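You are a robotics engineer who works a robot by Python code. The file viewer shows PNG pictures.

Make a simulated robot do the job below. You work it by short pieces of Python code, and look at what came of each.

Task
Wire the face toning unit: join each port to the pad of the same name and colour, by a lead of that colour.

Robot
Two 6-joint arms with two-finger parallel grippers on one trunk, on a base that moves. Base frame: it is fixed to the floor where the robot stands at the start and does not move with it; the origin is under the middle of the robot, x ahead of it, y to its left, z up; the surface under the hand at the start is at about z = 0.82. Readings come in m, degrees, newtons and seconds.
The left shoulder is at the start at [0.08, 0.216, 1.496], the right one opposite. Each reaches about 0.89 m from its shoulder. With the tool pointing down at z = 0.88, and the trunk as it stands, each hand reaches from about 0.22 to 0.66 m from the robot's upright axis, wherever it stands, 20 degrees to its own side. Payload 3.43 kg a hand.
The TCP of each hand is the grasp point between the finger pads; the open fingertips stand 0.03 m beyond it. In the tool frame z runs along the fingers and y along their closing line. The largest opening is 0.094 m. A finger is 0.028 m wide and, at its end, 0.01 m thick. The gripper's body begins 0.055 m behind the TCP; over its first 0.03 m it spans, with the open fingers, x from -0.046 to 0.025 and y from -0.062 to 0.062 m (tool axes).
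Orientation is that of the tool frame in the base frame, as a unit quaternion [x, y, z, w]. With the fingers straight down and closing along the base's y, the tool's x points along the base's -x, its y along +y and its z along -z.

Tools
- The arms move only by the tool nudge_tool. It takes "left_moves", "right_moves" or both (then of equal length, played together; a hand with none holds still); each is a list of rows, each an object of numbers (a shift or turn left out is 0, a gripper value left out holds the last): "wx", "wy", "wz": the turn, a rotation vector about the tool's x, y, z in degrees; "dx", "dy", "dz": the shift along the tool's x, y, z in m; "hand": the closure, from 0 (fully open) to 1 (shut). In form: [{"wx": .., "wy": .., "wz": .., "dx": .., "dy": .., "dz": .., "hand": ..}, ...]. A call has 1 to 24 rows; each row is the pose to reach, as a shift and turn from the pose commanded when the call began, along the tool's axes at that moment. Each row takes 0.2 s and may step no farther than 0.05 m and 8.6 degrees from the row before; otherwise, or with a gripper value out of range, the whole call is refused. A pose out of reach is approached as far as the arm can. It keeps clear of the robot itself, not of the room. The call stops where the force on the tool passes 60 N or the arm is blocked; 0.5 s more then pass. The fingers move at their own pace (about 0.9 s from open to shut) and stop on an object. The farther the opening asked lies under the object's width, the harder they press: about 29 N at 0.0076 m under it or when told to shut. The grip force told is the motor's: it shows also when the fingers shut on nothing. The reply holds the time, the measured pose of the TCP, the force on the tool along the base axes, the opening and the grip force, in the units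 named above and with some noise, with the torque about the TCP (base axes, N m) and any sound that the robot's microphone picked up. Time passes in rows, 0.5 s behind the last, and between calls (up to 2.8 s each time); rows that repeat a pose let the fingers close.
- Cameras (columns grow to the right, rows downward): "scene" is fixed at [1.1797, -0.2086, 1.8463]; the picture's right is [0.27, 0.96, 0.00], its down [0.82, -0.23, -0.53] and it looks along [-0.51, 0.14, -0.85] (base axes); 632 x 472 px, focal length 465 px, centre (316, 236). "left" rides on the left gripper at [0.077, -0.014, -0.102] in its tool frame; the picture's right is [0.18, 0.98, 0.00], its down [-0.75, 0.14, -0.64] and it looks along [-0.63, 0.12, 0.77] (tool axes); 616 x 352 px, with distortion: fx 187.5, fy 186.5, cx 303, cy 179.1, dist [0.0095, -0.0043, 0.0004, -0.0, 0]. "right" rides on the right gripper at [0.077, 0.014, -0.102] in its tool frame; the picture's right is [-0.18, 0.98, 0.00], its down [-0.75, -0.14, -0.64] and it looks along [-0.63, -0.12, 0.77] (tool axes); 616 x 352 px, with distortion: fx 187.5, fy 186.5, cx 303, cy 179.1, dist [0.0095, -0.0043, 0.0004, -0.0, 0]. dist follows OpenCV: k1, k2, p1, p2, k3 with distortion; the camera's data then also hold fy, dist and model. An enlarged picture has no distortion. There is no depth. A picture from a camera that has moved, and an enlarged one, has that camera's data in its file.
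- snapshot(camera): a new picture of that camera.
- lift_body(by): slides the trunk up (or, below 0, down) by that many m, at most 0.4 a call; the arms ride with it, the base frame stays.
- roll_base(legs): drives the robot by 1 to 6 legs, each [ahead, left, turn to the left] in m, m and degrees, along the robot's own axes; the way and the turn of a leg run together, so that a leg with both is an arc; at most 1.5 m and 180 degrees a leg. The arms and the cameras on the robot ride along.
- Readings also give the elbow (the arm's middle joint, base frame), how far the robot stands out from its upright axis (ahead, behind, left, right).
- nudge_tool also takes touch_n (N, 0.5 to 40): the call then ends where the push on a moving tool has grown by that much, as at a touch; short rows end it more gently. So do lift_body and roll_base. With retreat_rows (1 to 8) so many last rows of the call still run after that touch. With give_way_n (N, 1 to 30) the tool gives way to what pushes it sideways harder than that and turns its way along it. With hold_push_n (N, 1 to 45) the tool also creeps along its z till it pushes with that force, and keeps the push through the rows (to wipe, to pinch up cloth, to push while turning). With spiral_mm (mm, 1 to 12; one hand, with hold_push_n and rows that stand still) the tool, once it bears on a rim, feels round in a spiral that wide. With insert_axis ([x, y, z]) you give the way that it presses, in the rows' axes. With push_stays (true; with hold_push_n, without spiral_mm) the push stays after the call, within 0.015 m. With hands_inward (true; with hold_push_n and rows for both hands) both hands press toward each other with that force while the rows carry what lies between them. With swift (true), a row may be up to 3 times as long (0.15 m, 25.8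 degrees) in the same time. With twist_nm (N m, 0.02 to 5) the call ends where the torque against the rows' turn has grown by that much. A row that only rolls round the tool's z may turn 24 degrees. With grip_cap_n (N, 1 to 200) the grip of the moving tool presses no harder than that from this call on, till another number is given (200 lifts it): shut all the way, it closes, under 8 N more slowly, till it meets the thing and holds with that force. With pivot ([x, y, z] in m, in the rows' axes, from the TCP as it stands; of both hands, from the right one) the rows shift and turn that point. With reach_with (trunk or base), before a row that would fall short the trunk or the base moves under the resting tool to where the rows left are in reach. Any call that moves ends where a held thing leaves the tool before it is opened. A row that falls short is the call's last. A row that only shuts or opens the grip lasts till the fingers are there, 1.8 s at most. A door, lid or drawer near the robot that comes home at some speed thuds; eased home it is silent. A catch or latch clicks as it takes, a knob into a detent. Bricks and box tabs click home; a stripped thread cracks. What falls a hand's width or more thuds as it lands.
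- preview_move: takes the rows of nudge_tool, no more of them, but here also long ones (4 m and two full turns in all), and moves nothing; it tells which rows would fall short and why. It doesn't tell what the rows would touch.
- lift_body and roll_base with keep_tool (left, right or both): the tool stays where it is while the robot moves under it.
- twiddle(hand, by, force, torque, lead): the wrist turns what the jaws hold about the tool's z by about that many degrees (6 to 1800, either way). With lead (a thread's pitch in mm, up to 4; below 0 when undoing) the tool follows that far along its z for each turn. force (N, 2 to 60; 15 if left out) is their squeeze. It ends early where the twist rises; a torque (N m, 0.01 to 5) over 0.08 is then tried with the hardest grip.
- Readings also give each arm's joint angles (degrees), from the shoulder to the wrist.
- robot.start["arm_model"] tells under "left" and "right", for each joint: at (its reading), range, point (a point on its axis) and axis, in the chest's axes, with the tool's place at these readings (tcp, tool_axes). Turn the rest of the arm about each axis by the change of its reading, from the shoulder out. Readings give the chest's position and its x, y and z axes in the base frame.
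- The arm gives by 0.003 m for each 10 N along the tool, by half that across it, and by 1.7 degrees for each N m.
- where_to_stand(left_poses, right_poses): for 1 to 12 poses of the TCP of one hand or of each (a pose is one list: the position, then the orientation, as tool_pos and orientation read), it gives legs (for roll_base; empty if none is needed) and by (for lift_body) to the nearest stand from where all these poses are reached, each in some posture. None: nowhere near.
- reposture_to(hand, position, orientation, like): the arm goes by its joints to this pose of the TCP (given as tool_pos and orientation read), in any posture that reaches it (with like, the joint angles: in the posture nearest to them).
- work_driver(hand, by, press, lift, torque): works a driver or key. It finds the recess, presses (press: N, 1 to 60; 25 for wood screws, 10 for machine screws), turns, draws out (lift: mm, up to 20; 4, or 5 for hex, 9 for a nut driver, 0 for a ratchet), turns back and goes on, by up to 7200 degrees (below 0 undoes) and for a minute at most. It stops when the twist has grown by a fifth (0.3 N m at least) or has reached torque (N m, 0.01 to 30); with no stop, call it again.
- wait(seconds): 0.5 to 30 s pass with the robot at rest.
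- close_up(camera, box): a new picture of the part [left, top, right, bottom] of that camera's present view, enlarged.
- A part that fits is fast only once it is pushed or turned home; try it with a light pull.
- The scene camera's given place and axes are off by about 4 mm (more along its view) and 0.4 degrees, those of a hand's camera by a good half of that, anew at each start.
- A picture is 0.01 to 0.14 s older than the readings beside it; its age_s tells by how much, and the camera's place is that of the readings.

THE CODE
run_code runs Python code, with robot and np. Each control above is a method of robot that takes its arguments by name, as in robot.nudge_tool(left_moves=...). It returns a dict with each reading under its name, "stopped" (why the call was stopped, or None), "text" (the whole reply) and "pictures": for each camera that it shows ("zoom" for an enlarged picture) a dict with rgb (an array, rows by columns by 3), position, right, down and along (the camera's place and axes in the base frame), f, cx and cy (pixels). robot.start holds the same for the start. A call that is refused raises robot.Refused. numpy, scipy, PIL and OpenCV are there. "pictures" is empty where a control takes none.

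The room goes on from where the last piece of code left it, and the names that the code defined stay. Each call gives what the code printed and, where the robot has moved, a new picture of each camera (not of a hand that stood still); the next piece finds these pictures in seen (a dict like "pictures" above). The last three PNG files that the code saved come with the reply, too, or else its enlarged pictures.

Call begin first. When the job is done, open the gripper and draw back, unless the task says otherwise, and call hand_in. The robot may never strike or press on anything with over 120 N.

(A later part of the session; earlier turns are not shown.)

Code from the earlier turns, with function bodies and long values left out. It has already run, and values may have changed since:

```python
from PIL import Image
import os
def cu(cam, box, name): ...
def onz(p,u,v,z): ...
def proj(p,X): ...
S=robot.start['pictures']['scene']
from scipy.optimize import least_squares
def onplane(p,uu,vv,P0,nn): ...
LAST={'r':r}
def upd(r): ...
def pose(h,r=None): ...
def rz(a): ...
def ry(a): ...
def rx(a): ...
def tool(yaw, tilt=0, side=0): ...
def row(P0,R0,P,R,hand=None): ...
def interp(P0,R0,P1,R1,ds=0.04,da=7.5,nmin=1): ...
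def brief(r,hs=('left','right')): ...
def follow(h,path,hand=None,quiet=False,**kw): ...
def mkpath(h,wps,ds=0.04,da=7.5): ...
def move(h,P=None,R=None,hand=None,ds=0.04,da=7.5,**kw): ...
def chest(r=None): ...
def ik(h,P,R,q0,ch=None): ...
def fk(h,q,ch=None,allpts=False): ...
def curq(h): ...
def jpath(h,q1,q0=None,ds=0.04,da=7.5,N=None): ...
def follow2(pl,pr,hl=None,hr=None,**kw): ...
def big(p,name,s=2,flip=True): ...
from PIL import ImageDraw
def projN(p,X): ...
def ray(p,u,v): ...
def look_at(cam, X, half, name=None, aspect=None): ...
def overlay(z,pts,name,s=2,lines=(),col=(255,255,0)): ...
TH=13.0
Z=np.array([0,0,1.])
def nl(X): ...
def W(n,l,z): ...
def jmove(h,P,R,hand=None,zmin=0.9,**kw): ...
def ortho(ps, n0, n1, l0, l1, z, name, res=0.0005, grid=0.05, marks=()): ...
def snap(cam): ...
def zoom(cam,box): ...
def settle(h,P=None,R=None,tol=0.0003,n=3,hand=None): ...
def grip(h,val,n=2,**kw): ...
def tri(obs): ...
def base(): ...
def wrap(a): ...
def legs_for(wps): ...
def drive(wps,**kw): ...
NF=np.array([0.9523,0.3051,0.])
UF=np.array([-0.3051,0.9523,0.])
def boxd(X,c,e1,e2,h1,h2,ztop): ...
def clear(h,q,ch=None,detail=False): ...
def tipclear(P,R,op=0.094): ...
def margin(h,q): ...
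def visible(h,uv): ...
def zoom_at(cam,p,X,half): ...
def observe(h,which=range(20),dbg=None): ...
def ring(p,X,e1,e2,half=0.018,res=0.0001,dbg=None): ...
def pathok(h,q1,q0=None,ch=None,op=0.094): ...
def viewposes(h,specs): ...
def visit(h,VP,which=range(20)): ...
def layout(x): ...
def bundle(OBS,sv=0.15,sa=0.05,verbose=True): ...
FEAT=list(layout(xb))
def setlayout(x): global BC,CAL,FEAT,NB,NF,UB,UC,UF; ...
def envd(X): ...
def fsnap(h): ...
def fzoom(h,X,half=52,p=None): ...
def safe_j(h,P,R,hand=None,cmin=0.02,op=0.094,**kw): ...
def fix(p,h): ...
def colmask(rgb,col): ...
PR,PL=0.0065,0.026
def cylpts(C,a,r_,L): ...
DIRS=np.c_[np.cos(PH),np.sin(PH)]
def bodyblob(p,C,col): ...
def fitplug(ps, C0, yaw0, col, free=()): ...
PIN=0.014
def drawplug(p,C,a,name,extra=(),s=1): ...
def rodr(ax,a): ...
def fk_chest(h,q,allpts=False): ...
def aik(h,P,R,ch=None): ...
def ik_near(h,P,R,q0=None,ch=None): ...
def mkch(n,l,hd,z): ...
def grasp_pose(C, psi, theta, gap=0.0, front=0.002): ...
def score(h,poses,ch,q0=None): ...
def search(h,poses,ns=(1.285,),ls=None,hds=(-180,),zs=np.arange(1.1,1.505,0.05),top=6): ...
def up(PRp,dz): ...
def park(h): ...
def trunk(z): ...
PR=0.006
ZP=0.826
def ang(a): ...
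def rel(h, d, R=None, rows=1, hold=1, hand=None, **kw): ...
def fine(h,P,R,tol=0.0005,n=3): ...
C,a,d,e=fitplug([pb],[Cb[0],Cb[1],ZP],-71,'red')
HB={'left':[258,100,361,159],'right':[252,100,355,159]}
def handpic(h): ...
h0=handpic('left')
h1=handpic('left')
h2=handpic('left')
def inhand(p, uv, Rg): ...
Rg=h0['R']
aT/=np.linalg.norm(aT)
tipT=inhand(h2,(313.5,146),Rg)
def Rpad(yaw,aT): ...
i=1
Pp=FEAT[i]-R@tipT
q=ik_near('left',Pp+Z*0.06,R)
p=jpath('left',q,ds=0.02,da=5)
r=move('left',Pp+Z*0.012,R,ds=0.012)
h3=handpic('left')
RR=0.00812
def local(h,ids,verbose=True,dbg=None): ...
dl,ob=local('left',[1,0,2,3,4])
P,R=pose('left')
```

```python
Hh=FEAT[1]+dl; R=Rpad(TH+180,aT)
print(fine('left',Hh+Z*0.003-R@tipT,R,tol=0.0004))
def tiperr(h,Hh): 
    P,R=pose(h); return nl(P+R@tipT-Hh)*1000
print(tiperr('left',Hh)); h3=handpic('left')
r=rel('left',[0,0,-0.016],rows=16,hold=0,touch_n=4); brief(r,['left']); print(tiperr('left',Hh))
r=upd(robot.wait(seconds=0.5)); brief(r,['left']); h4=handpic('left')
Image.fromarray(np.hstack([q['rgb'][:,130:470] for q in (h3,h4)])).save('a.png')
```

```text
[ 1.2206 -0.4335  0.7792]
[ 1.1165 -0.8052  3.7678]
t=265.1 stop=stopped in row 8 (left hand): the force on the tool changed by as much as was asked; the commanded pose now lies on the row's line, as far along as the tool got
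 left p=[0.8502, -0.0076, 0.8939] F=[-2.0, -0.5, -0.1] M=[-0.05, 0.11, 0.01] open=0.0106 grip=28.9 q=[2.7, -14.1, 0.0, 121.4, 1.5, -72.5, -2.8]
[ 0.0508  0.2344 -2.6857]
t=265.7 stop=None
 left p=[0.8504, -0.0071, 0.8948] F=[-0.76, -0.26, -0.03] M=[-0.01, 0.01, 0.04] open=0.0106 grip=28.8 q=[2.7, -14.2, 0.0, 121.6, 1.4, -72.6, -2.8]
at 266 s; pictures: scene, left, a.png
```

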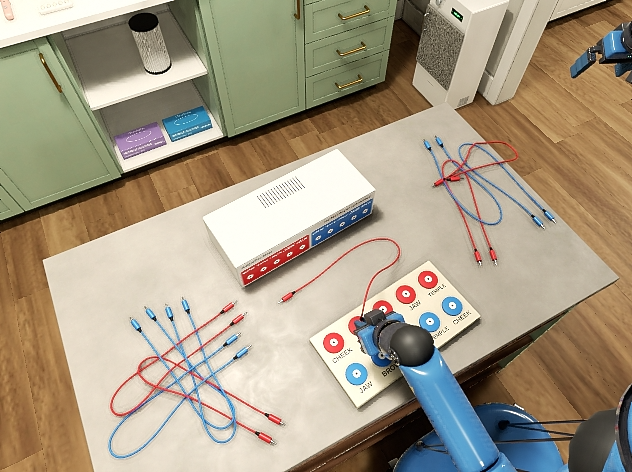

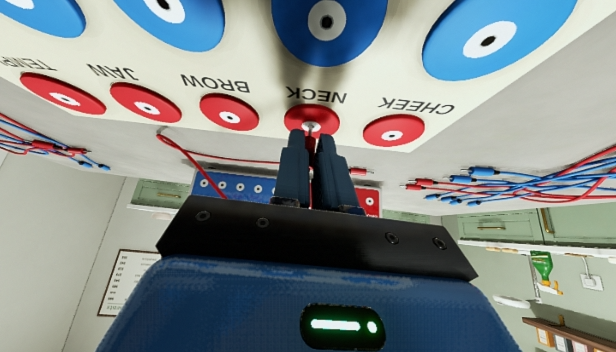

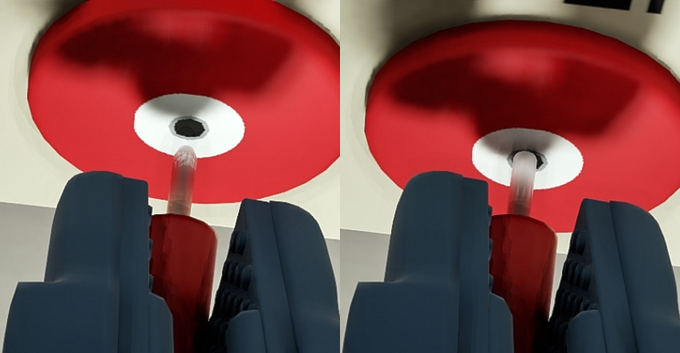

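```python
for k in range(8):
    r=rel('left',[0,0,-0.002],rows=2,hold=2,touch_n=12)
    print(tiperr('left',Hh),r.get('left_mean force',r['left_wrist_force']),r['left_moment'],r['left_opening'],r['stopped'],[l for l in r['text'].split('\n') if 'heard' in l])
    F=np.array(r.get('left_mean force',r['left_wrist_force']))
    if r['stopped'] or np.linalg.norm(F)>14 or tiperr('left',Hh)[2]<-14.5: break
h5=handpic('left')
Image.fromarray(np.hstack([q['rgb'][:,130:470] for q in (h4,h5)])).save('a.png')
```

```text
[ 0.825   0.4705 -3.041 ] [-1.46, -0.22, 2.66] [-0.05, 0.13, 0.02] 0.0106 None []
[ 0.4166 -0.3815 -4.3787] [-2.23, -1.27, 2.3] [-0.11, 0.17, 0.01] 0.0106 None []
[ 0.2427  0.1629 -7.0352] [-2.1, -1.83, 3.55] [-0.08, 0.16, 0.0] 0.0106 None []
[ 0.9404  0.1411 -7.6462] [-1.99, -0.33, 3.01] [-0.04, 0.15, 0.03] 0.0106 None []
[ 0.4954 -0.9118 -9.3954] [-2.28, -2.1, 4.57] [-0.12, 0.19, 0.03] 0.0106 None []
[-0.182  -0.7968 -9.9282] [-2.04, -2.33, 7.71] [-0.14, 0.27, 0.05] 0.0106 None []
[ -0.217   -1.0167 -10.0859] [-1.7, -2.19, 8.9] [-0.14, 0.29, 0.04] 0.0106 None []
[  0.8179   0.9274 -14.2338] [-2.78, -2.36, 9.44] [-0.12, 0.25, 0.03] 0.0106 None []
at 274 s; pictures: scene, left, a.png
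```

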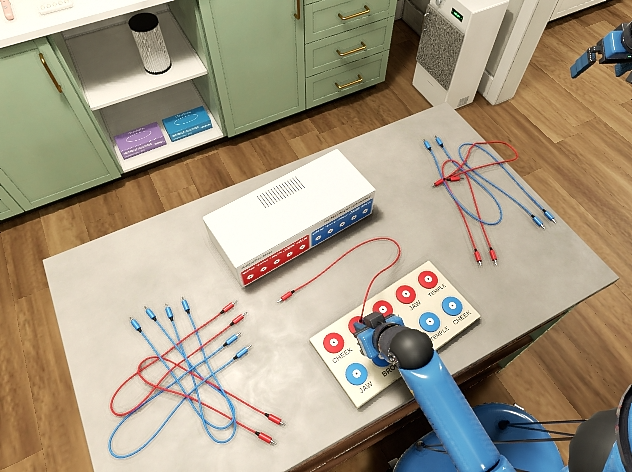

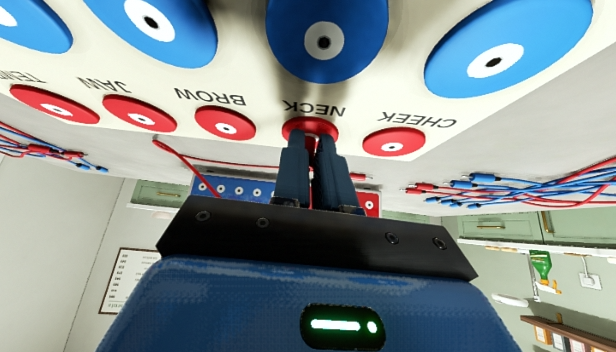

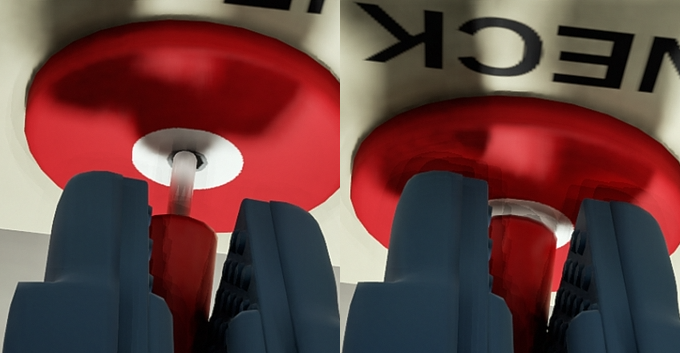

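```python
r=rel('left',[0,0,0.002],rows=2,hold=2); print(tiperr('left',Hh),r.get('left_mean force'))
r=grip('left',0.74,3); brief(r,['left'])
P,R=pose('left')
r=move('left',P-R[:,2]*0.05,R,ds=0.01)
z=fzoom('left',Hh+Z*0.012,52); drawplug(z,Hh+Z*0.013,-Z,'a',s=2)
```

```text
[  0.8124   0.8525 -14.2352] [-3.33, -1.93, 5.51]
t=276.5 stop=None
 left p=[0.8509, -0.0067, 0.8819] F=[-0.09, -0.23, 0.75] M=[-0.03, 0.0, 0.03] open=0.0246 grip=0.0 q=[2.7, -14.7, 0.0, 119.7, 1.3, -69.6, -2.8]
t=278.1 stop=None
 left p=[0.879, -0.0005, 0.921] F=[0.2, 1.0, 0.5] M=[0.01, 0.03, -0.01] open=0.0246 grip=0.1 q=[3.1, -18.1, 0.0, 129.7, 1.7, -76.8, -2.9]
at 278 s; pictures: scene, left, a.png
```

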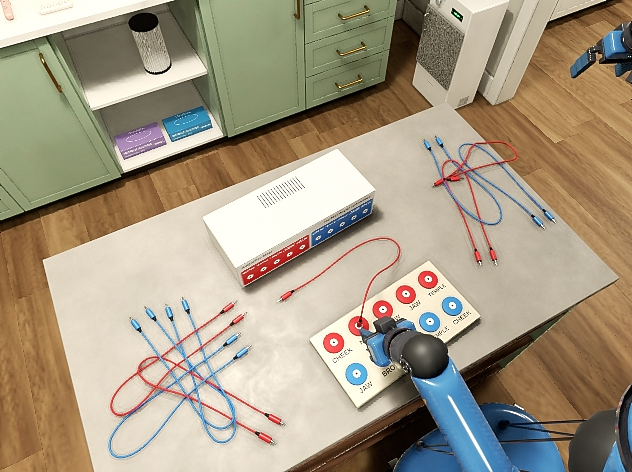

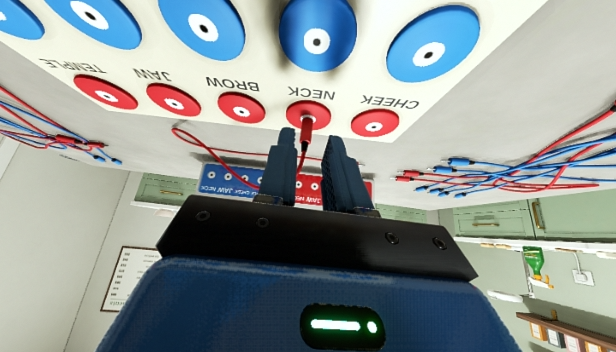

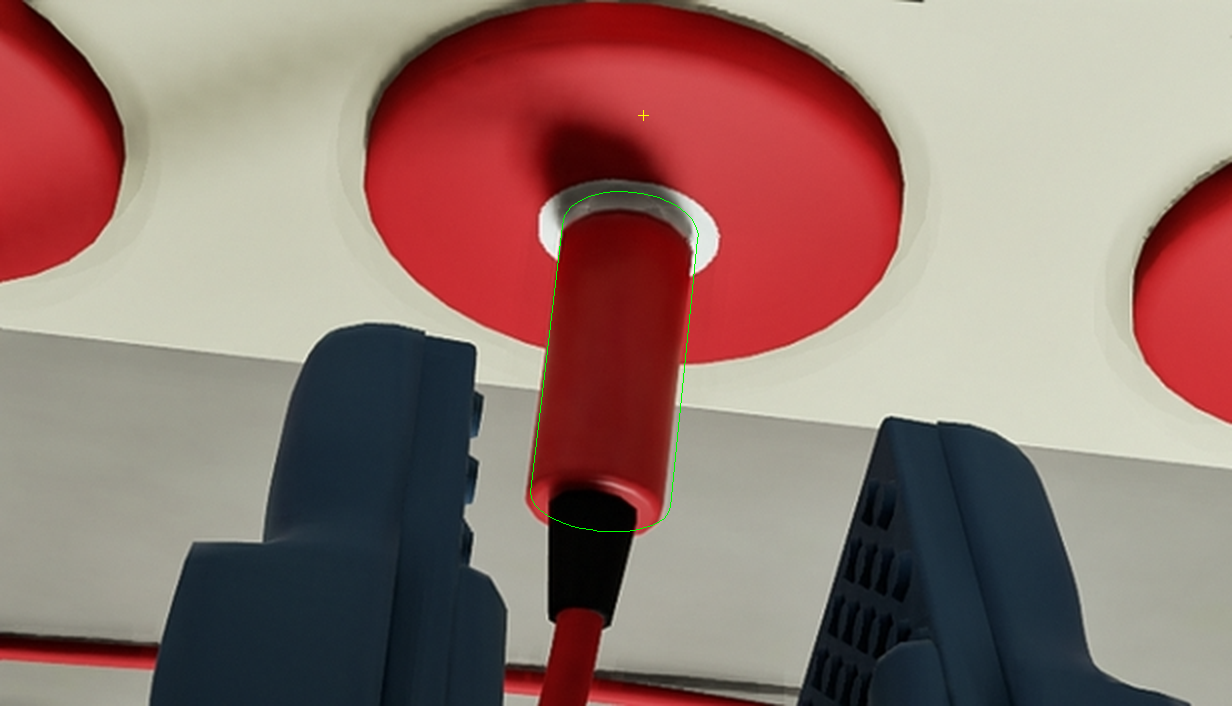

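```python
z_before=z
r=move('left',P+Z*0.003,R,ds=0.01); print(fine('left',P+Z*0.003,R))
r=grip('left',1.0,3); brief(r,['left']); ha=handpic('left')
for k in range(8):
    r=rel('left',[0,0,-0.002],rows=2,hold=2,touch_n=12)
    F=np.array(r.get('left_mean force',r['left_wrist_force']))
    print(tiperr('left',Hh),F,r['left_moment'],r['left_opening'],r['stopped'],[l for l in r['text'].split('\n') if 'heard' in l])
    if r['stopped'] or F[2]>18: break
hb=handpic('left')
r=rel('left',[0,0,0.004],rows=2,hold=2); print(tiperr('left',Hh),r.get('left_mean force'))
r=grip('left',0.74,3); hc=handpic('left')
r=move('left',P-R[:,2]*0.05,R,ds=0.01)
z=fzoom('left',Hh+Z*0.012,52)
Image.fromarray(np.hstack([q['rgb'][:,130:470] for q in (ha,hb,hc)])).save('a.png')
Image.fromarray(np.hstack([q['rgb'][40:290,210:410] for q in (z_before,z)])).resize((1200,750),Image.LANCZOS).save('b.png')
```

```text
t=279.6 stop=None
 left p=[0.851, -0.0058, 0.8848] F=[0.6, -0.1, -0.4] M=[0.0, 0.0, -0.01] open=0.0246 grip=0.1 q=[2.3, -14.8, 0.0, 120.4, 1.1, -70.3, -2.4]
[-0.1 -0.4  0. ]
t=281.7 stop=None
 left p=[0.8506, -0.0073, 0.8857] F=[0.51, 0.19, 0.53] M=[0.01, -0.01, 0.02] open=0.0106 grip=28.9 q=[2.6, -14.7, 0.0, 120.4, 1.3, -70.4, -2.7]
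[  0.1015   0.3326 -10.6876] [ 1.18 -0.23  4.62] [-0.04, 0.09, -0.04] 0.0106 None []
[ -0.2062  -0.0247 -11.0292] [1.7  0.89 8.39] [-0.01, 0.13, 0.0] 0.0106 None ['heard: snap']
[  0.2297  -0.4457 -11.7939] [-0.21  0.3   8.83] [-0.01, 0.19, 0.0] 0.0106 None []
[  0.039   -0.7586 -11.9235] [-0.09 -0.38 13.33] [-0.04, 0.26, 0.0] 0.0106 None []
[ -0.16    -0.8477 -12.0342] [ 0.59 -0.2  16.3 ] [-0.08, 0.36, 0.01] 0.0106 None []
[  0.5523   0.0355 -13.085 ] [-0.13 -1.51 18.72] [-0.11, 0.43, 0.01] 0.0106 None []
[  0.4923  -0.1388 -12.9763] [-0.27, -0.45, 13.62]
t=292.0 stop=None
 left p=[0.8777, 0.0005, 0.916] F=[0.1, 0.4, -0.4] M=[-0.04, 0.01, 0.01] open=0.0245 grip=0.0 q=[2.4, -17.8, 0.0, 128.6, 1.1, -76.5, -2.4]
  !! off target by 0.0068 m 1.0 deg
at 292 s; pictures: scene, left, a.png, b.png
```

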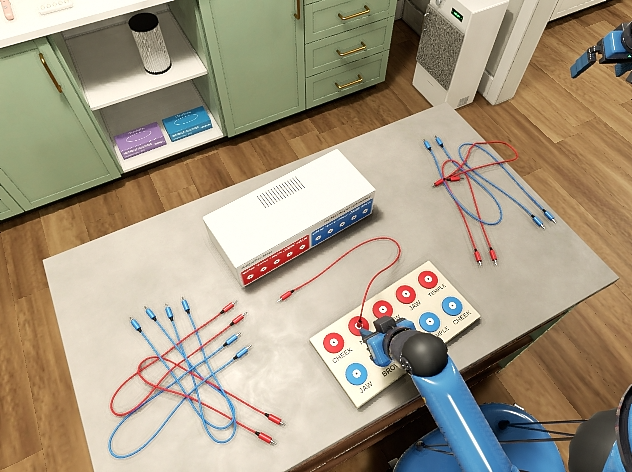

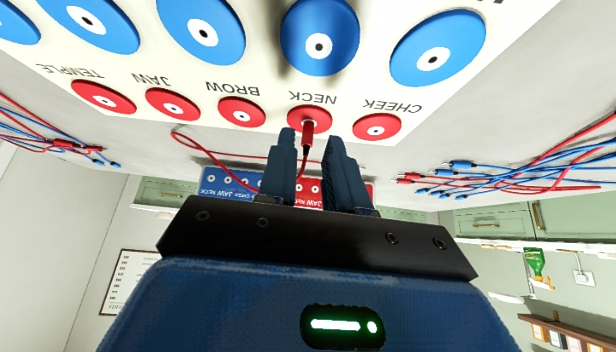

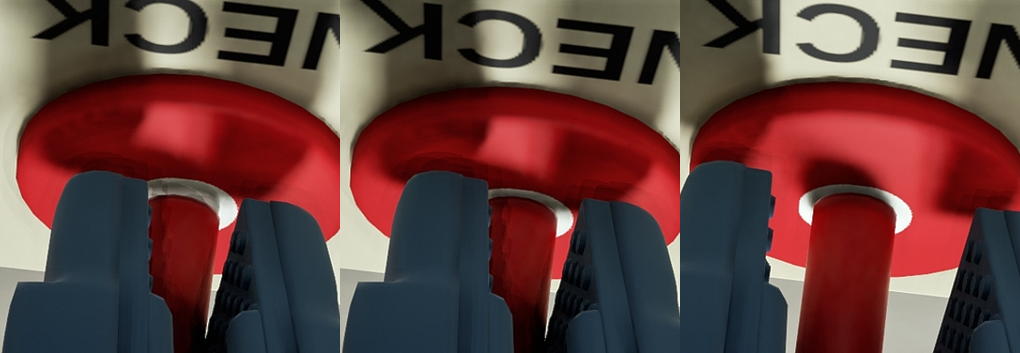

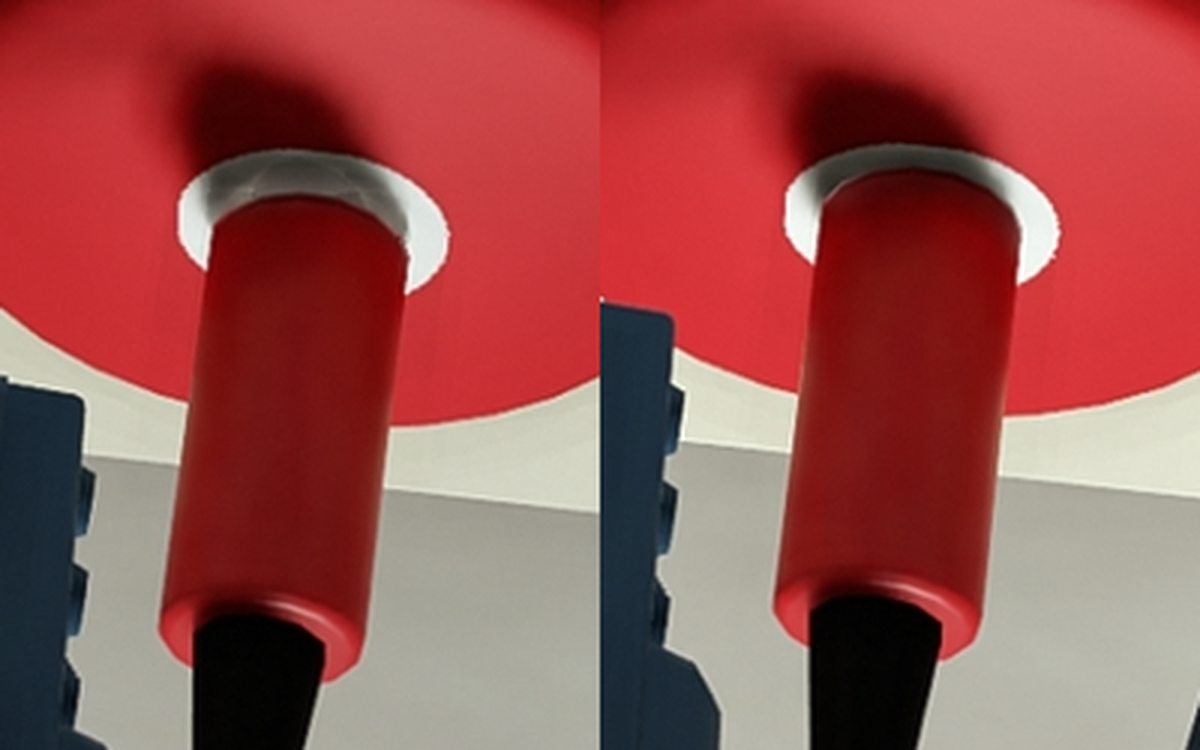

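```python
DONE={1:'R0'}
HELD={}
def force(h,r=None):
    r=r or LAST['r']; return np.array(r.get(h+'_mean force',r[h+'_wrist_force']))
def heard(r): return ' '.join(l for l in r['text'].split('\n') if l.startswith('heard'))
def checkpath(h,path,op=0.033,tip=None,q0=None,ch=None):
    q=curq(h) if q0 is None else q0; m=1; mg=999
    for P,R in path:
        qq=ik_near(h,P,R,q,ch)
        if qq is None or np.abs(qq-q).max()>28: return -1,None,0
        q=qq; m=min(m,clear(h,q,ch),tipclear(P,R,op)); mg=min(mg,margin(h,q))
        if tip is not None: m=min(m,float(envd(P+R@tip)))
    return m,q,mg
def densify(P0,R0,path,ds,da):
    out=[]
    for P,R in path: out+=interp(P0,R0,P,R,ds,da); P0,R0=P,R
    return out
def plan(h,P,R,op=0.033,tip=None,qgoal=None,ds=0.025,da=6,zsafe=None):
    P=np.array(P,float); P0,R0=pose(h); q0=curq(h); ref=np.array([0,0,0.03]) if tip is None else tip; cands=[]
    goals=aik(h,P,R) if qgoal is None else [qgoal]; assert goals,'no ik'
    for q1 in goals:
        jp=jpath(h,q1,ds=ds,da=da); jp[-1]=(P,R); n=len(jp); A=P0+R0@ref; B=P+R@ref
        for mode in ('line','joint'):
            for arc in (0,0.03,0.06):
                path=[]
                for k,(Pj,Rj) in enumerate(jp,1):
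                    s=k/n; X=A+(B-A)*s if mode=='line' else Pj+Rj@ref
                    if mode=='joint': X[2]=max(X[2],A[2]+(B[2]-A[2])*s)
                    path.append((X+Z*arc*np.sin(np.pi*s)-Rj@ref,Rj))
                path=densify(P0,R0,path,ds*1.5,da*1.3)
                m,qe,mg=checkpath(h,path,op,tip)
                if m>0 and np.abs(qe-q1).max()<5: cands.append((min(m,0.045)*1000+min(mg,6)*2-np.abs(q1-q0).sum()*0.03-arc*30-(3 if mode=='joint' else 0),m,mg,mode,arc,path,q1))
    assert cands,'no path'
    return max(cands,key=lambda c:c[0])
def go(h,P,R,hand=None,op=0.033,tip=None,cmin=0.02,**kw):
    c=plan(h,P,R,op,tip,**kw); assert c[1]>cmin,('clearance',c[1])
    r=follow(h,c[5],hand,quiet=True); print('go',h,np.round(nl(pose(h)[0]),3),'clear %.3f margin %.0f'%(c[1],c[2]),c[3],c[4],np.round(curq(h)),heard(r))
    assert not r['stopped'],r['stopped']
    return r
def line(h,P,R=None,hand=None,ds=0.012,**kw):
    R=pose(h)[1] if R is None else R; path=mkpath(h,[(P,R)],ds,4); m,q,mg=checkpath(h,path); assert m>-0.5,'no ik on line'
    return follow(h,path,hand,quiet=True,**kw)
def hover(h,C,psi,theta,col,dz=0.05,hand=0.65,free=(),**kw):
    g=grasp_pose(C,psi,theta); go(h,*up(g,dz),hand=hand,**kw); upd(robot.wait(seconds=0.5))
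    return refit(h,C,psi,col,free)
def refit(h,C,psi,col,free=()):
    p=fzoom(h,C,52); C1,a,d,e=fitplug([p],C,psi,col,free=free); drawplug(p,C1,a,'a'); print('plug',np.round(nl(C1),4),'psi %.1f'%ang(a),'fit %.2f'%e)
    return C1,ang(a)
def descend(h,C,psi,theta,front=0.002):
    g=grasp_pose(C,psi,theta,front=front)
    line(h,*up(g,0.007)); fine(h,*up(g,0.007),tol=0.0008,n=2)
    r=rel(h,[0,0,-0.011],rows=11,hold=0,touch_n=2.5); e=(pose(h)[0]-g[0])*1000
    print('touch',bool(r['stopped']),'err mm',np.round(nl(e),1),force(h)); return e
def close(h,C,psi,lift=0.06):
    P,R=pose(h); a=np.array([np.cos(np.radians(psi)),np.sin(np.radians(psi)),0])
    r=grip(h,1.0,3); h0=handpic(h); P,R=pose(h)
    aT=R.T@a; aT[1]=0; aT/=np.linalg.norm(aT); bT=R.T@Z; bT[1]=0; bT/=np.linalg.norm(bT)
    low=min(np.array([x,0,0.03])@bT for x in (-0.014,0.014)); s=(R.T@(C+a*(PL/2+PIN)-P))@aT
    tip=aT*s+bT*(low+PR); HELD[h]=dict(tip=tip,a=aT,pic=h0)
    print('open %.4f'%r[h+'_opening'],'tip',tip)
    if lift:
        r=rel(h,[0,0,lift],rows=int(lift/0.008)+1,touch_n=6); print('lifted: open %.4f'%r[h+'_opening'],force(h),r['stopped'])
    show(h,[h0,handpic(h)])
def show(h,ps,name='a',Hh=None):
    ims=[]
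    for p in ps:
        im=Image.fromarray(p['rgb']); d=ImageDraw.Draw(im)
        u,v=projN(p,p['P']+p['R']@HELD[h]['tip']); d.line([u-4,v,u+4,v],fill=(0,255,0)); d.line([u,v-4,u,v+4],fill=(0,255,0))
        ims.append(np.array(im)[:,150:460])
    Image.fromarray(np.hstack(ims)).save(name+'.png')
def scene_xy(u,v,z=ZP): return onz(S,u,v,z)+np.array([0.003,-0.008,0])
r=line('left',pose('left')[0]+Z*0.06)
C=scene_xy(286,296); psi=ang(scene_xy(277,304)-scene_xy(296,289)); print(nl(C),psi)
g=grasp_pose(C,psi,-8); search('left',[g,up(g,0.06)],top=2,zs=[chest()[0][2]])
C,psi=hover('left',C,psi,-8,'red')
```

```text
[ 0.6547 -0.3152  0.826 ] -63.89939572097597
left sc 1.92 base 1.28 0.03 -180 z 1.36 margin 15 clear 0.033 [ 10.  38.   0.  51.  -8. -89.  94.]
go left [ 0.654 -0.31   0.901] clear 0.031 margin 12 line 0 [ 10.  37.   0.  61.  -8. -99.  93.] 
plug [ 0.6503 -0.3109  0.826 ] psi -67.0 fit 0.73
at 298 s; pictures: scene, left, a.png
```

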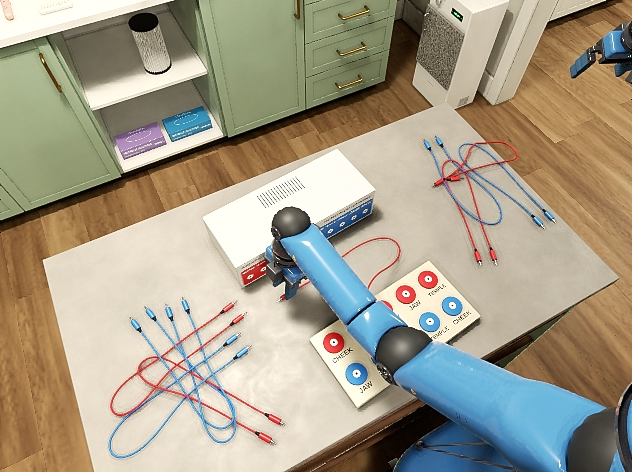

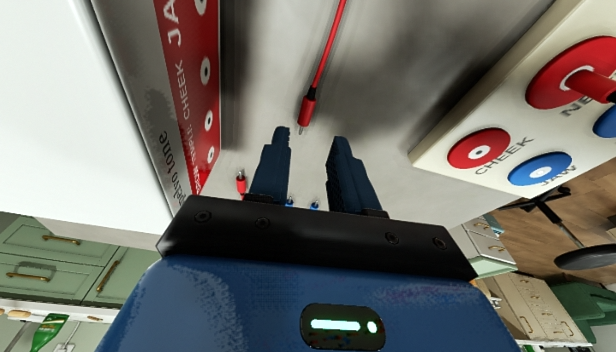

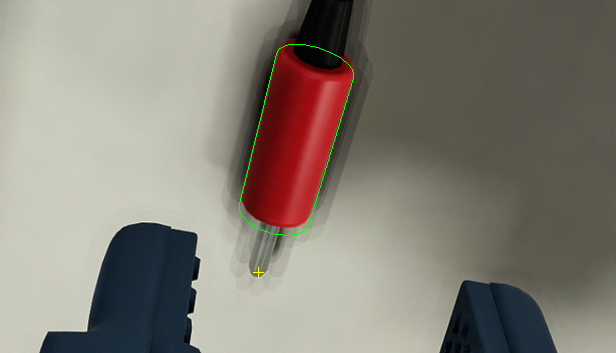

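```python
def fitplug(ps,C0,yaw0,col,free=()):
    C0=np.array(C0,float); bl=[bodyblob(p,C0,col) for p in ps]; sup=[(b[0]@DIRS.T).max(0)+0.3 for b in bl]
    c1=np.mean([onz(p,*b[0].mean(0),C0[2]) for p,b in zip(ps,bl)],0); base_=dict(z=C0[2],pitch=0.,r=PR,L=PL)
    a0=np.array([np.cos(np.radians(yaw0)),np.sin(np.radians(yaw0)),0]); ws=[]
    for p in ps:
        t=projN(p,c1+a0*0.01)-projN(p,c1); t/=np.linalg.norm(t); v=(c1-p['position']); v/=np.linalg.norm(v)
        ws.append(np.where((DIRS@t<-0.45)&(v@a0>0.12),0.05,1.0))
    def un(x):
        d=dict(base_); d.update(dict(zip(free,x[3:]))); a=np.array([np.cos(x[2])*np.cos(d['pitch']),np.sin(x[2])*np.cos(d['pitch']),np.sin(d['pitch'])])
        return np.array([x[0],x[1],d['z']]),a,d
    def res(x):
        C,a,d=un(x); pts=np.r_[cylpts(C,a,d['r'],d['L']-0.0018),cylpts(C,a,d['r']-0.0009,d['L'])]
        return np.concatenate([w*((projN(p,pts)@DIRS.T).max(0)-s)/b[1]*1000 for p,s,b,w in zip(ps,sup,bl,ws)])
    s=least_squares(res,np.r_[c1[:2],np.radians(yaw0),[base_[k] for k in free]],x_scale=np.r_[1e-3,1e-3,0.05,[0.05 if k=='pitch' else 1e-3 for k in free]],loss='soft_l1',f_scale=0.2)
    C,a,d=un(s.x); return C,a,d,float(np.sqrt(np.mean(s.fun**2)))
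C,psi=refit('left',C,psi,'red')
descend('left',C,psi,-8)
C,psi=refit('left',C,psi,'red'); os.replace('a.png','b.png')
close('left',C,psi,lift=0.035)
```

```text
plug [ 0.65   -0.3101  0.826 ] psi -67.4 fit 0.08
touch True err mm [-0.6 -0.9  0.1] [ 0.1 -0.4  0.6]
plug [ 0.6499 -0.311   0.826 ] psi -67.4 fit 0.10
open 0.0106 tip [-0.0312  0.      0.0303]
lifted: open 0.0106 [-0.2 -0.3 -0.3] None
at 306 s; pictures: scene, left, b.png, a.png
```

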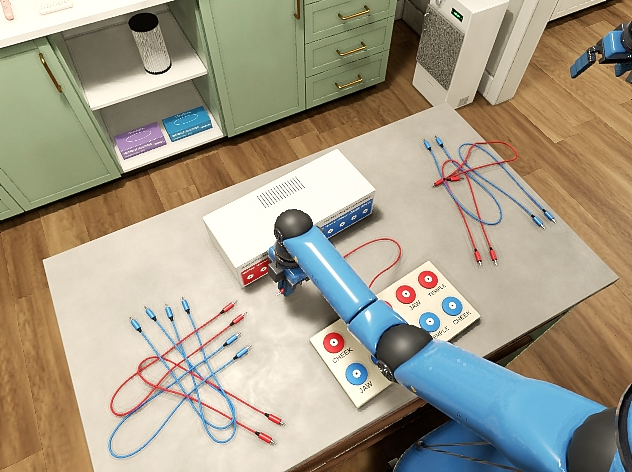

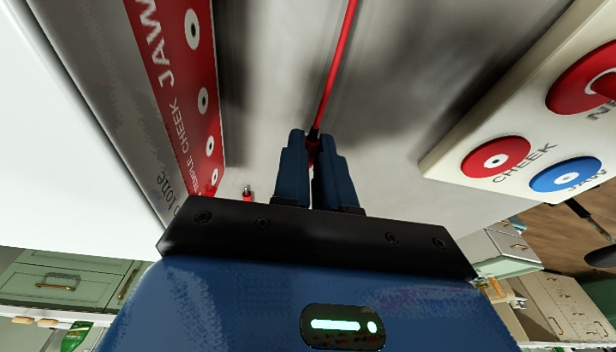

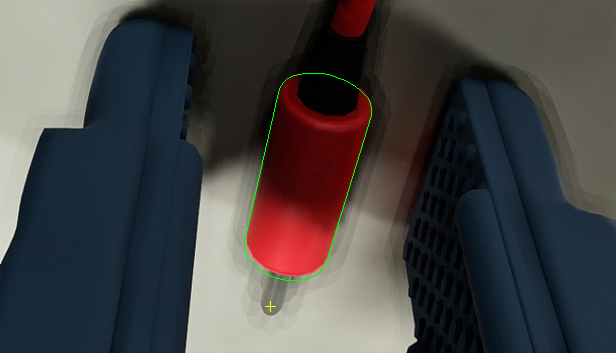

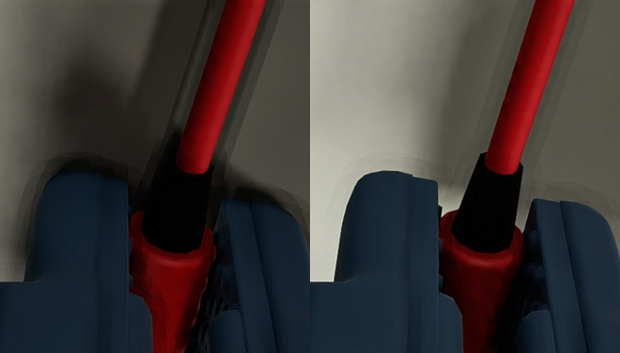

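```python
def Rport(aT): return tool(ang(-NF),-np.degrees(np.arcsin(-aT[2]))*1.0) 
def Rport(aT):
    # tool y along the unit's face, plug axis along -NF, fingers downward
    best=None
    for sy in (1,-1):
        y=sy*UF; A=np.c_[aT,[0,1,0],np.cross(aT,[0,1,0])]; B=np.c_[-NF,y,np.cross(-NF,y)]; R=B@A.T
        if best is None or R[2,2]<best[2,2]: best=R
    return best
def handpic(h):
    box=list(HB[h])
    if h in HELD and HELD[h]['a'][0]<0: box[1]+=32; box[3]+=32
    return fix(zoom(h,box),h)
def tiperr(h,Hh):
    P,R=pose(h); return P+R@HELD[h]['tip']-Hh
H_=HELD['left']; i=14; R=Rport(H_['a']); print(R@H_['a'],-NF)
Pp=FEAT[i]-R@H_['tip']
search('left',[(Pp+NF*0.04,R),(Pp-NF*0.016,R)],top=3,zs=[chest()[0][2],1.3,1.33])
line('left',pose('left')[0]+NF*0.03+Z*0.01)
go('left',Pp+NF*0.035+Z*0.005,R,op=0.012,tip=H_['tip'],cmin=0.01)
line('left',Pp+NF*0.012,R); upd(robot.wait(seconds=0.5))
dl,ob=local('left',[14,12,11,16,17,18])
show('left',[handpic('left')])
z=look_at('scene',FEAT[i]+NF*0.01,50,'b')
```

```text
[-0.9458 -0.3247 -0.    ] [-0.9458 -0.3247 -0.    ]
left sc 2.00 base 1.28 0.03 -180 z 1.36 margin 23 clear 0.039 [  3.  31.   0.  69.  -0. -92.   3.]
left sc 2.00 base 1.28 0.03 -180 z 1.33 margin 18 clear 0.039 [  3.  32.   0.  74.  -0. -97.   3.]
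left sc 1.87 base 1.28 0.03 -180 z 1.30 margin 13 clear 0.039 [   3.   33.    0.   77.   -0. -102.    3.]
go left [ 0.634 -0.214  0.89 ] clear 0.035 margin 14 line 0 [  3.  32.   0.  68.  -0. -92.   3.] 
 local [(12, np.float64(8.09)), (11, np.float64(8.08)), (16, np.float64(8.12)), (17, np.float64(8.12)), (18, np.float64(8.13))] offset nlz mm [ 0.6927 -0.6849 -0.6552] rms 1.22
at 312 s; pictures: scene, left, a.png, b.png
```

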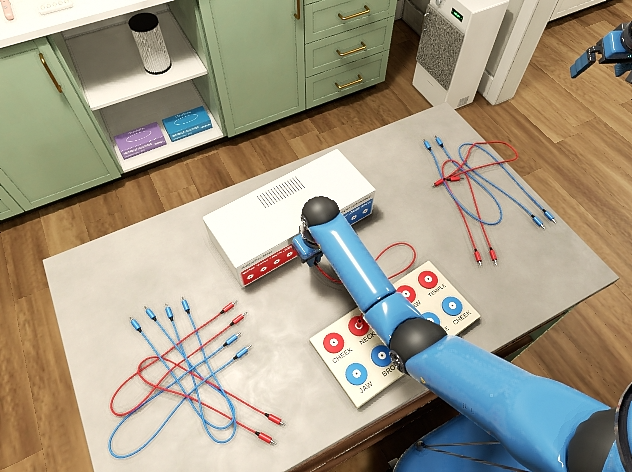

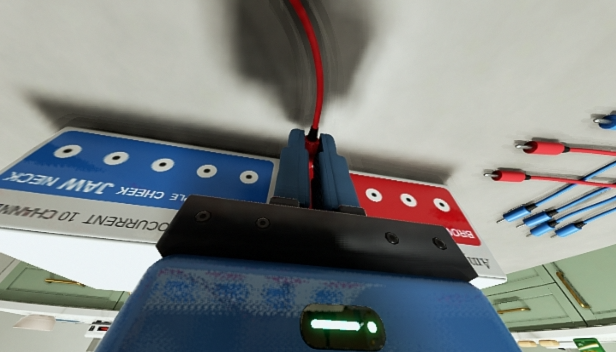

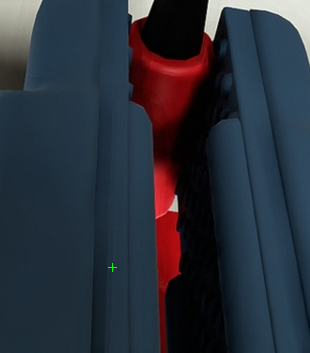

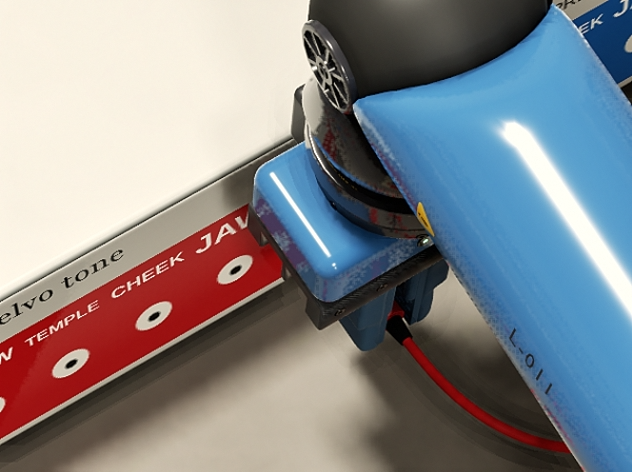

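```python
def state(h,Hh,ax):
    e=tiperr(h,Hh); F=force(h); dep=e@ax; lat=e-ax*dep; Fa=-F@ax; Fl=F+ax*Fa
    return dep*1000,lat*1000,Fa,Fl
def logst(h,Hh,ax,tag=''):
    dep,lat,Fa,Fl=state(h,Hh,ax); r=LAST['r']
    print(' %s depth %.1f lat %s Fax %.1f Flat %s open %.4f %s %s'%(tag,dep,np.round(nl(lat),1),Fa,np.round(nl(Fl),1),r[h+'_opening'],'STOP' if r['stopped'] else '',heard(r)))
    return dep,lat,Fa,Fl
def approach(h,Hh,ax,R):
    tip=HELD[h]['tip']; fine(h,Hh-ax*0.004-R@tip,R,tol=0.0006,n=2)
    dep,lat,Fa,Fl=logst(h,Hh,ax,'start')
    r=rel(h,ax*(0.007-dep/1000)-lat/1000*0.6,rows=11,hold=2,touch_n=4.5)
    return logst(h,Hh,ax,'first')
def seat(h,Hh,ax,Fend=13,Fmax=19):
    snapped=False
    for k in range(16):
        dep,lat,Fa,Fl=state(h,Hh,ax)
        if snapped and Fa>Fend: break
        if Fa>Fmax or (dep<2 and Fa>7) or dep>19: break
        step=0.003 if (dep>2 and Fa<7 and dep<10) else 0.0018
        rel(h,ax*step+(Fl*0.0001 if np.linalg.norm(Fl)>1.2 else 0),rows=2,hold=2)
        logst(h,Hh,ax); snapped|='snap' in heard(LAST['r'])
        if LAST['r']['stopped']: break
    print('snapped' if snapped else 'NO SNAP'); return snapped
def unload(h,ax):
    for k in range(4):
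        F=force(h); Fa=-F@ax; Fl=F+ax*Fa
        if Fa<3 and np.linalg.norm(Fl)<3: break
        rel(h,-ax*max(Fa-1,0)*0.00033+Fl*0.00015,rows=2,hold=2)
    print(' unloaded',force(h))
Hh=FEAT[i]+dl; ax=-NF
dep,lat,Fa,Fl=approach('left',Hh,ax,R)
ok=seat('left',Hh,ax,Fend=11,Fmax=16)
show('left',[handpic('left')])
```

```text
start depth -3.6 lat [ 0.1 -0.8 -1.1] Fax 0.3 Flat [ 0.  -0.3 -0. ] open 0.0106  
 first depth 7.5 lat [-0.1  0.5  0.8] Fax 2.0 Flat [-0.1  0.9  0.6] open 0.0106  
  depth 9.1 lat [-0.1  0.6  1.1] Fax 2.6 Flat [-0.2  1.5 -1.2] open 0.0106  
  depth 10.1 lat [-0.   0.1  0.5] Fax 4.2 Flat [-0.1  1.1 -0.7] open 0.0106  
  depth 12.2 lat [-0.1  1.3  1.2] Fax 7.4 Flat [-0.3  2.6  0.5] open 0.0106  
  depth 12.7 lat [-0.1  0.9  0.2] Fax 9.6 Flat [-0.2  1.7  1. ] open 0.0106  
  depth 16.4 lat [-0.   0.1  0.9] Fax 8.5 Flat [-0.   0.4  0.8] open 0.0106  heard: snap
  depth 16.6 lat [ 0.  -0.4  0.4] Fax 9.5 Flat [-0.   0.2  1.2] open 0.0106  
  depth 16.5 lat [ 0.  -0.3  0.3] Fax 12.6 Flat [-0.2  2.1  0.3] open 0.0106  
snapped
at 323 s; pictures: scene, left, a.png
```

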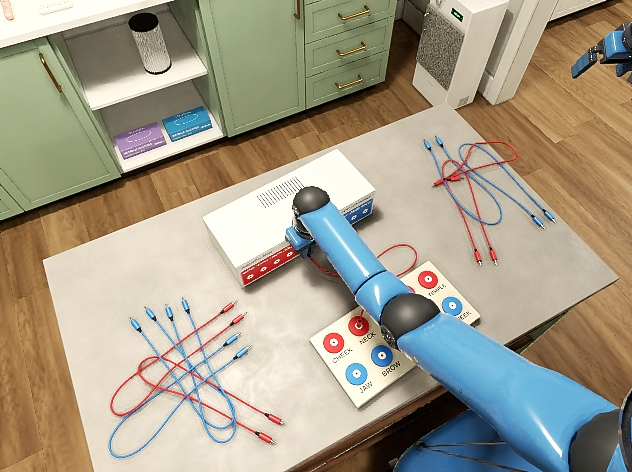

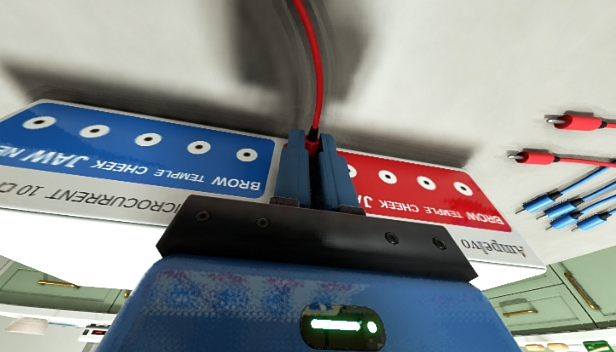

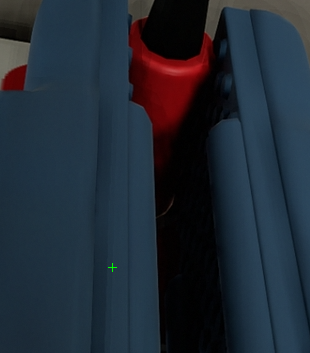

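```python
def release(h,ax,back=0.06,hand=0.77):
    unload(h,ax); grip(h,hand,3); P,R=pose(h)
    d=-R[:,2]*back if abs(ax[2])>0.5 else Z*back-ax*0.012
    r=rel(h,d,rows=6,touch_n=5); print(' released',r['stopped'],force(h)); HELD.pop(h,None)
def inspect_(h,i,dl=0,name='a'):
    nr=Z if i<10 else NF; X=FEAT[i]+dl; z=fzoom(h,X+nr*0.008,52); uv=projN(z,X+nr*0.008).astype(int)
    u=int(np.clip(uv[0],110,506)); v=int(np.clip(uv[1],100,252))
    Image.fromarray(z['rgb'][v-100:v+100,u-110:u+110]).resize((550,500),Image.LANCZOS).save(name+'.png')
release('left',ax); DONE[14]='R0'
upd(robot.wait(seconds=0.5)); dl,ob=local('left',[12,11,16,17,18]); inspect_('left',14,dl)
```

```text
unloaded [ 1.2   0.03 -1.49]
 released None [0.2 0.6 0.9]
 local [(12, np.float64(8.12)), (11, np.float64(8.11)), (16, np.float64(8.13)), (17, np.float64(8.12)), (18, np.float64(8.13))] offset nlz mm [-0.455   0.2215 -1.2326] rms 0.41
at 330 s; pictures: scene, left, a.png
```

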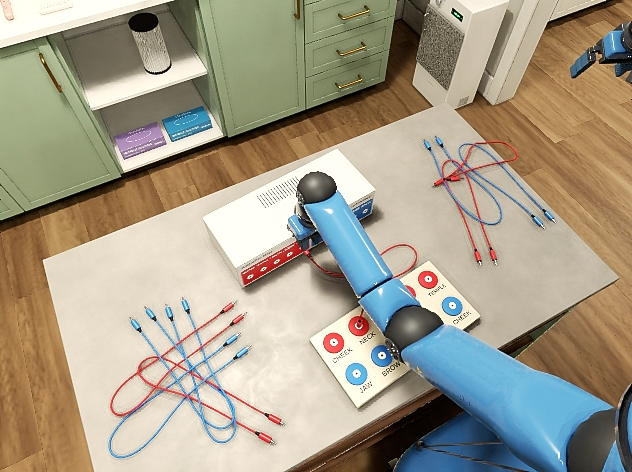

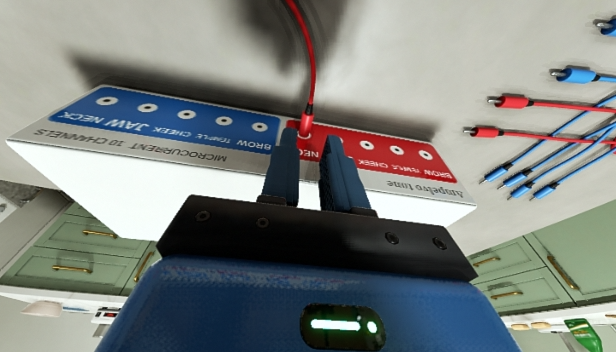

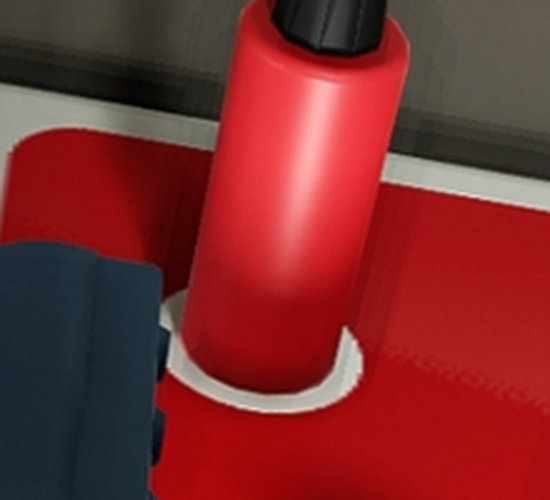

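```python
line('left',pose('left')[0]+Z*0.05+NF*0.0,ds=0.02)
go('left',W(0.66,-0.42,1.04),tool(TH+180+20,20))
z=look_at('scene',W(0.72,-0.15,0.86),80,'b')
go('left',W(0.72,-0.57,1.0),tool(TH+180+10,0),hand=0.0,op=0.094) if ik_near('left',W(0.72,-0.57,1.0),tool(TH+180+10,0)) is not None else print('no')
upd(robot.wait(seconds=0.5))
def mosaic(h,boxes): return [fsnap(h)]+[fix(zoom(h,b),h) for b in boxes]
ps=mosaic('left',[[100,0,310,120],[295,0,505,120],[200,60,410,180]])
ortho(ps,0.5,1.0,-0.82,-0.36,0.824,'a',res=0.0005)
```

```text
go left [ 0.66  -0.42   1.039] clear 0.053 margin 10 line 0 [  24.   35.    0.   88.    2. -104.   -3.] 
go left [ 0.72  -0.569  0.999] clear 0.095 margin 8 line 0 [  38.   50.    0.   54.    0. -104.  -28.]
at 336 s; pictures: scene, left, b.png, a.png
```

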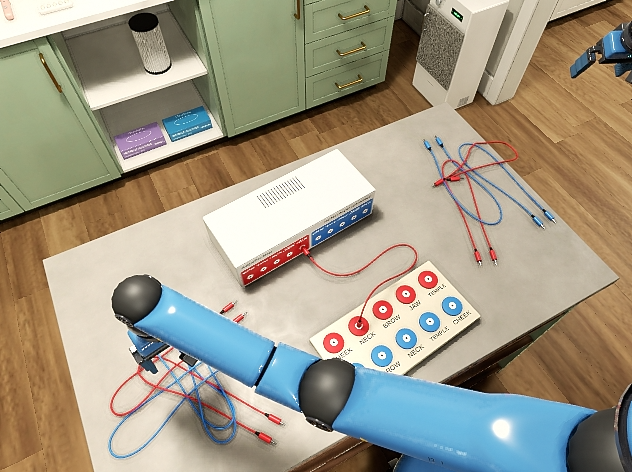

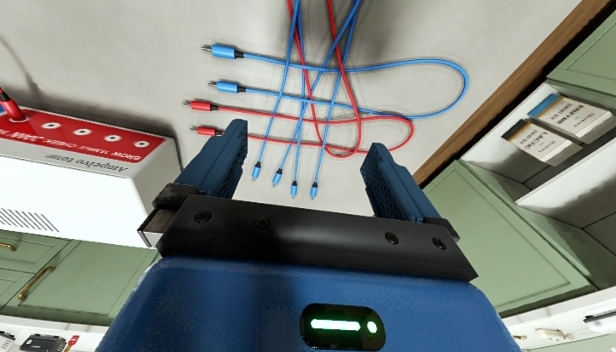

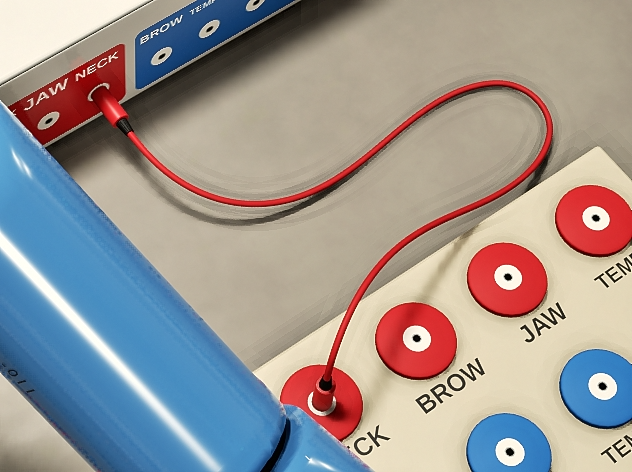

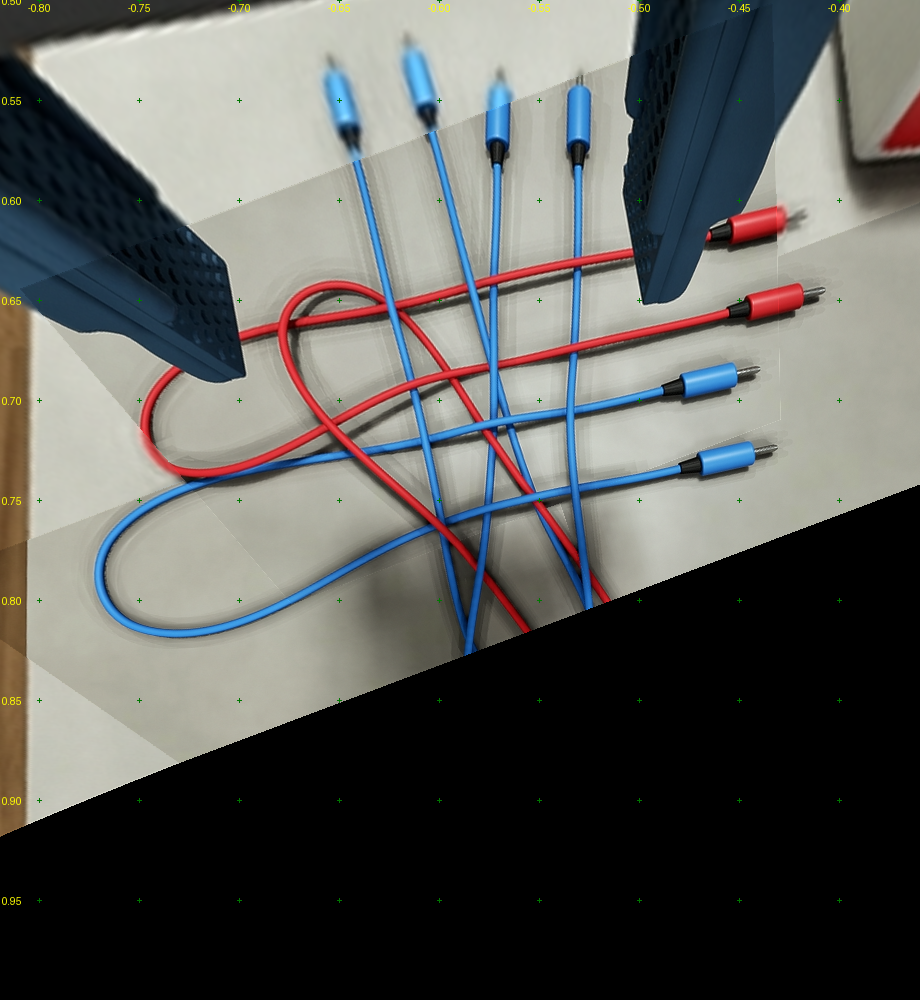

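```python
go('left',W(0.66,-0.585,0.95),tool(TH+180+10,0),op=0.094); upd(robot.wait(seconds=0.5))
ps=mosaic('left',[[150,0,320,110],[300,0,470,110]])
ortho(ps[1:],0.62,0.78,-0.70,-0.48,0.826,'a',res=0.0002)
go('left',W(0.77,-0.56,0.95),tool(TH+180+10,0),op=0.094); upd(robot.wait(seconds=0.5))
ps=mosaic('left',[[150,0,320,110],[300,0,470,110]])
ortho(ps[1:],0.73,0.90,-0.66,-0.44,0.826,'b',res=0.0002)
```

```text
Traceback (most recent call last):
  File "code55", line 2, in <module>
    go('left',W(0.66,-0.585,0.95),tool(TH+180+10,0),op=0.094); upd(robot.wait(seconds=0.5))
    ~~^^^^^^^^^^^^^^^^^^^^^^^^^^^^^^^^^^^^^^^^^^^^^^^^^^^^^^^
  File "code49", line 37, in go
    c=plan(h,P,R,op,tip,**kw); assert c[1]>cmin,('clearance',c[1])
  File "code49", line 21, in plan
    goals=aik(h,P,R) if qgoal is None else [qgoal]; assert goals,'no ik'
                                                           ^^^^^
AssertionError: no ik
at 336 s; pictures: none, as the robot has not moved
```

```python
r=drive([(1.285,-0.33,-180)])
go('left',W(0.66,-0.585,0.95),tool(TH+180+10,0),op=0.094); upd(robot.wait(seconds=0.5))
ps=mosaic('left',[[150,0,320,110],[300,0,470,110]])
ortho(ps[1:],0.62,0.76,-0.70,-0.48,0.826,'a',res=0.0002)
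go('left',W(0.76,-0.56,0.94),tool(TH+180+10,0),op=0.094); upd(robot.wait(seconds=0.5))
ps=mosaic('left',[[150,0,320,110],[300,0,470,110]])
ortho(ps[1:],0.71,0.86,-0.66,-0.44,0.826,'b',res=0.0002)
go('left',W(0.83,-0.55,0.93),tool(TH+180+10,5),op=0.094); upd(robot.wait(seconds=0.5))
ps=mosaic('left',[[150,0,320,110],[300,0,470,110]])
ortho(ps[1:],0.78,0.92,-0.66,-0.44,0.826,'c',res=0.0002)
```

```text
stop None base [   1.286   -0.338 -179.974] [1.325, -0.0428, -166.8] [1.3288, -0.0396, 1.3635]
go left [ 0.659 -0.584  0.952] clear 0.100 margin 6 joint 0 [   3.   34.    0.   75.    0. -109.    7.] 
Traceback (most recent call last):
  File "code56", line 6, in <module>
    go('left',W(0.76,-0.56,0.94),tool(TH+180+10,0),op=0.094); upd(robot.wait(seconds=0.5))
    ~~^^^^^^^^^^^^^^^^^^^^^^^^^^^^^^^^^^^^^^^^^^^^^^^^^^^^^^
  File "code49", line 37, in go
    c=plan(h,P,R,op,tip,**kw); assert c[1]>cmin,('clearance',c[1])
  File "code49", line 21, in plan
    goals=aik(h,P,R) if qgoal is None else [qgoal]; assert goals,'no ik'
                                                           ^^^^^
AssertionError: no ik
at 343 s; pictures: scene, right, left, a.png
```

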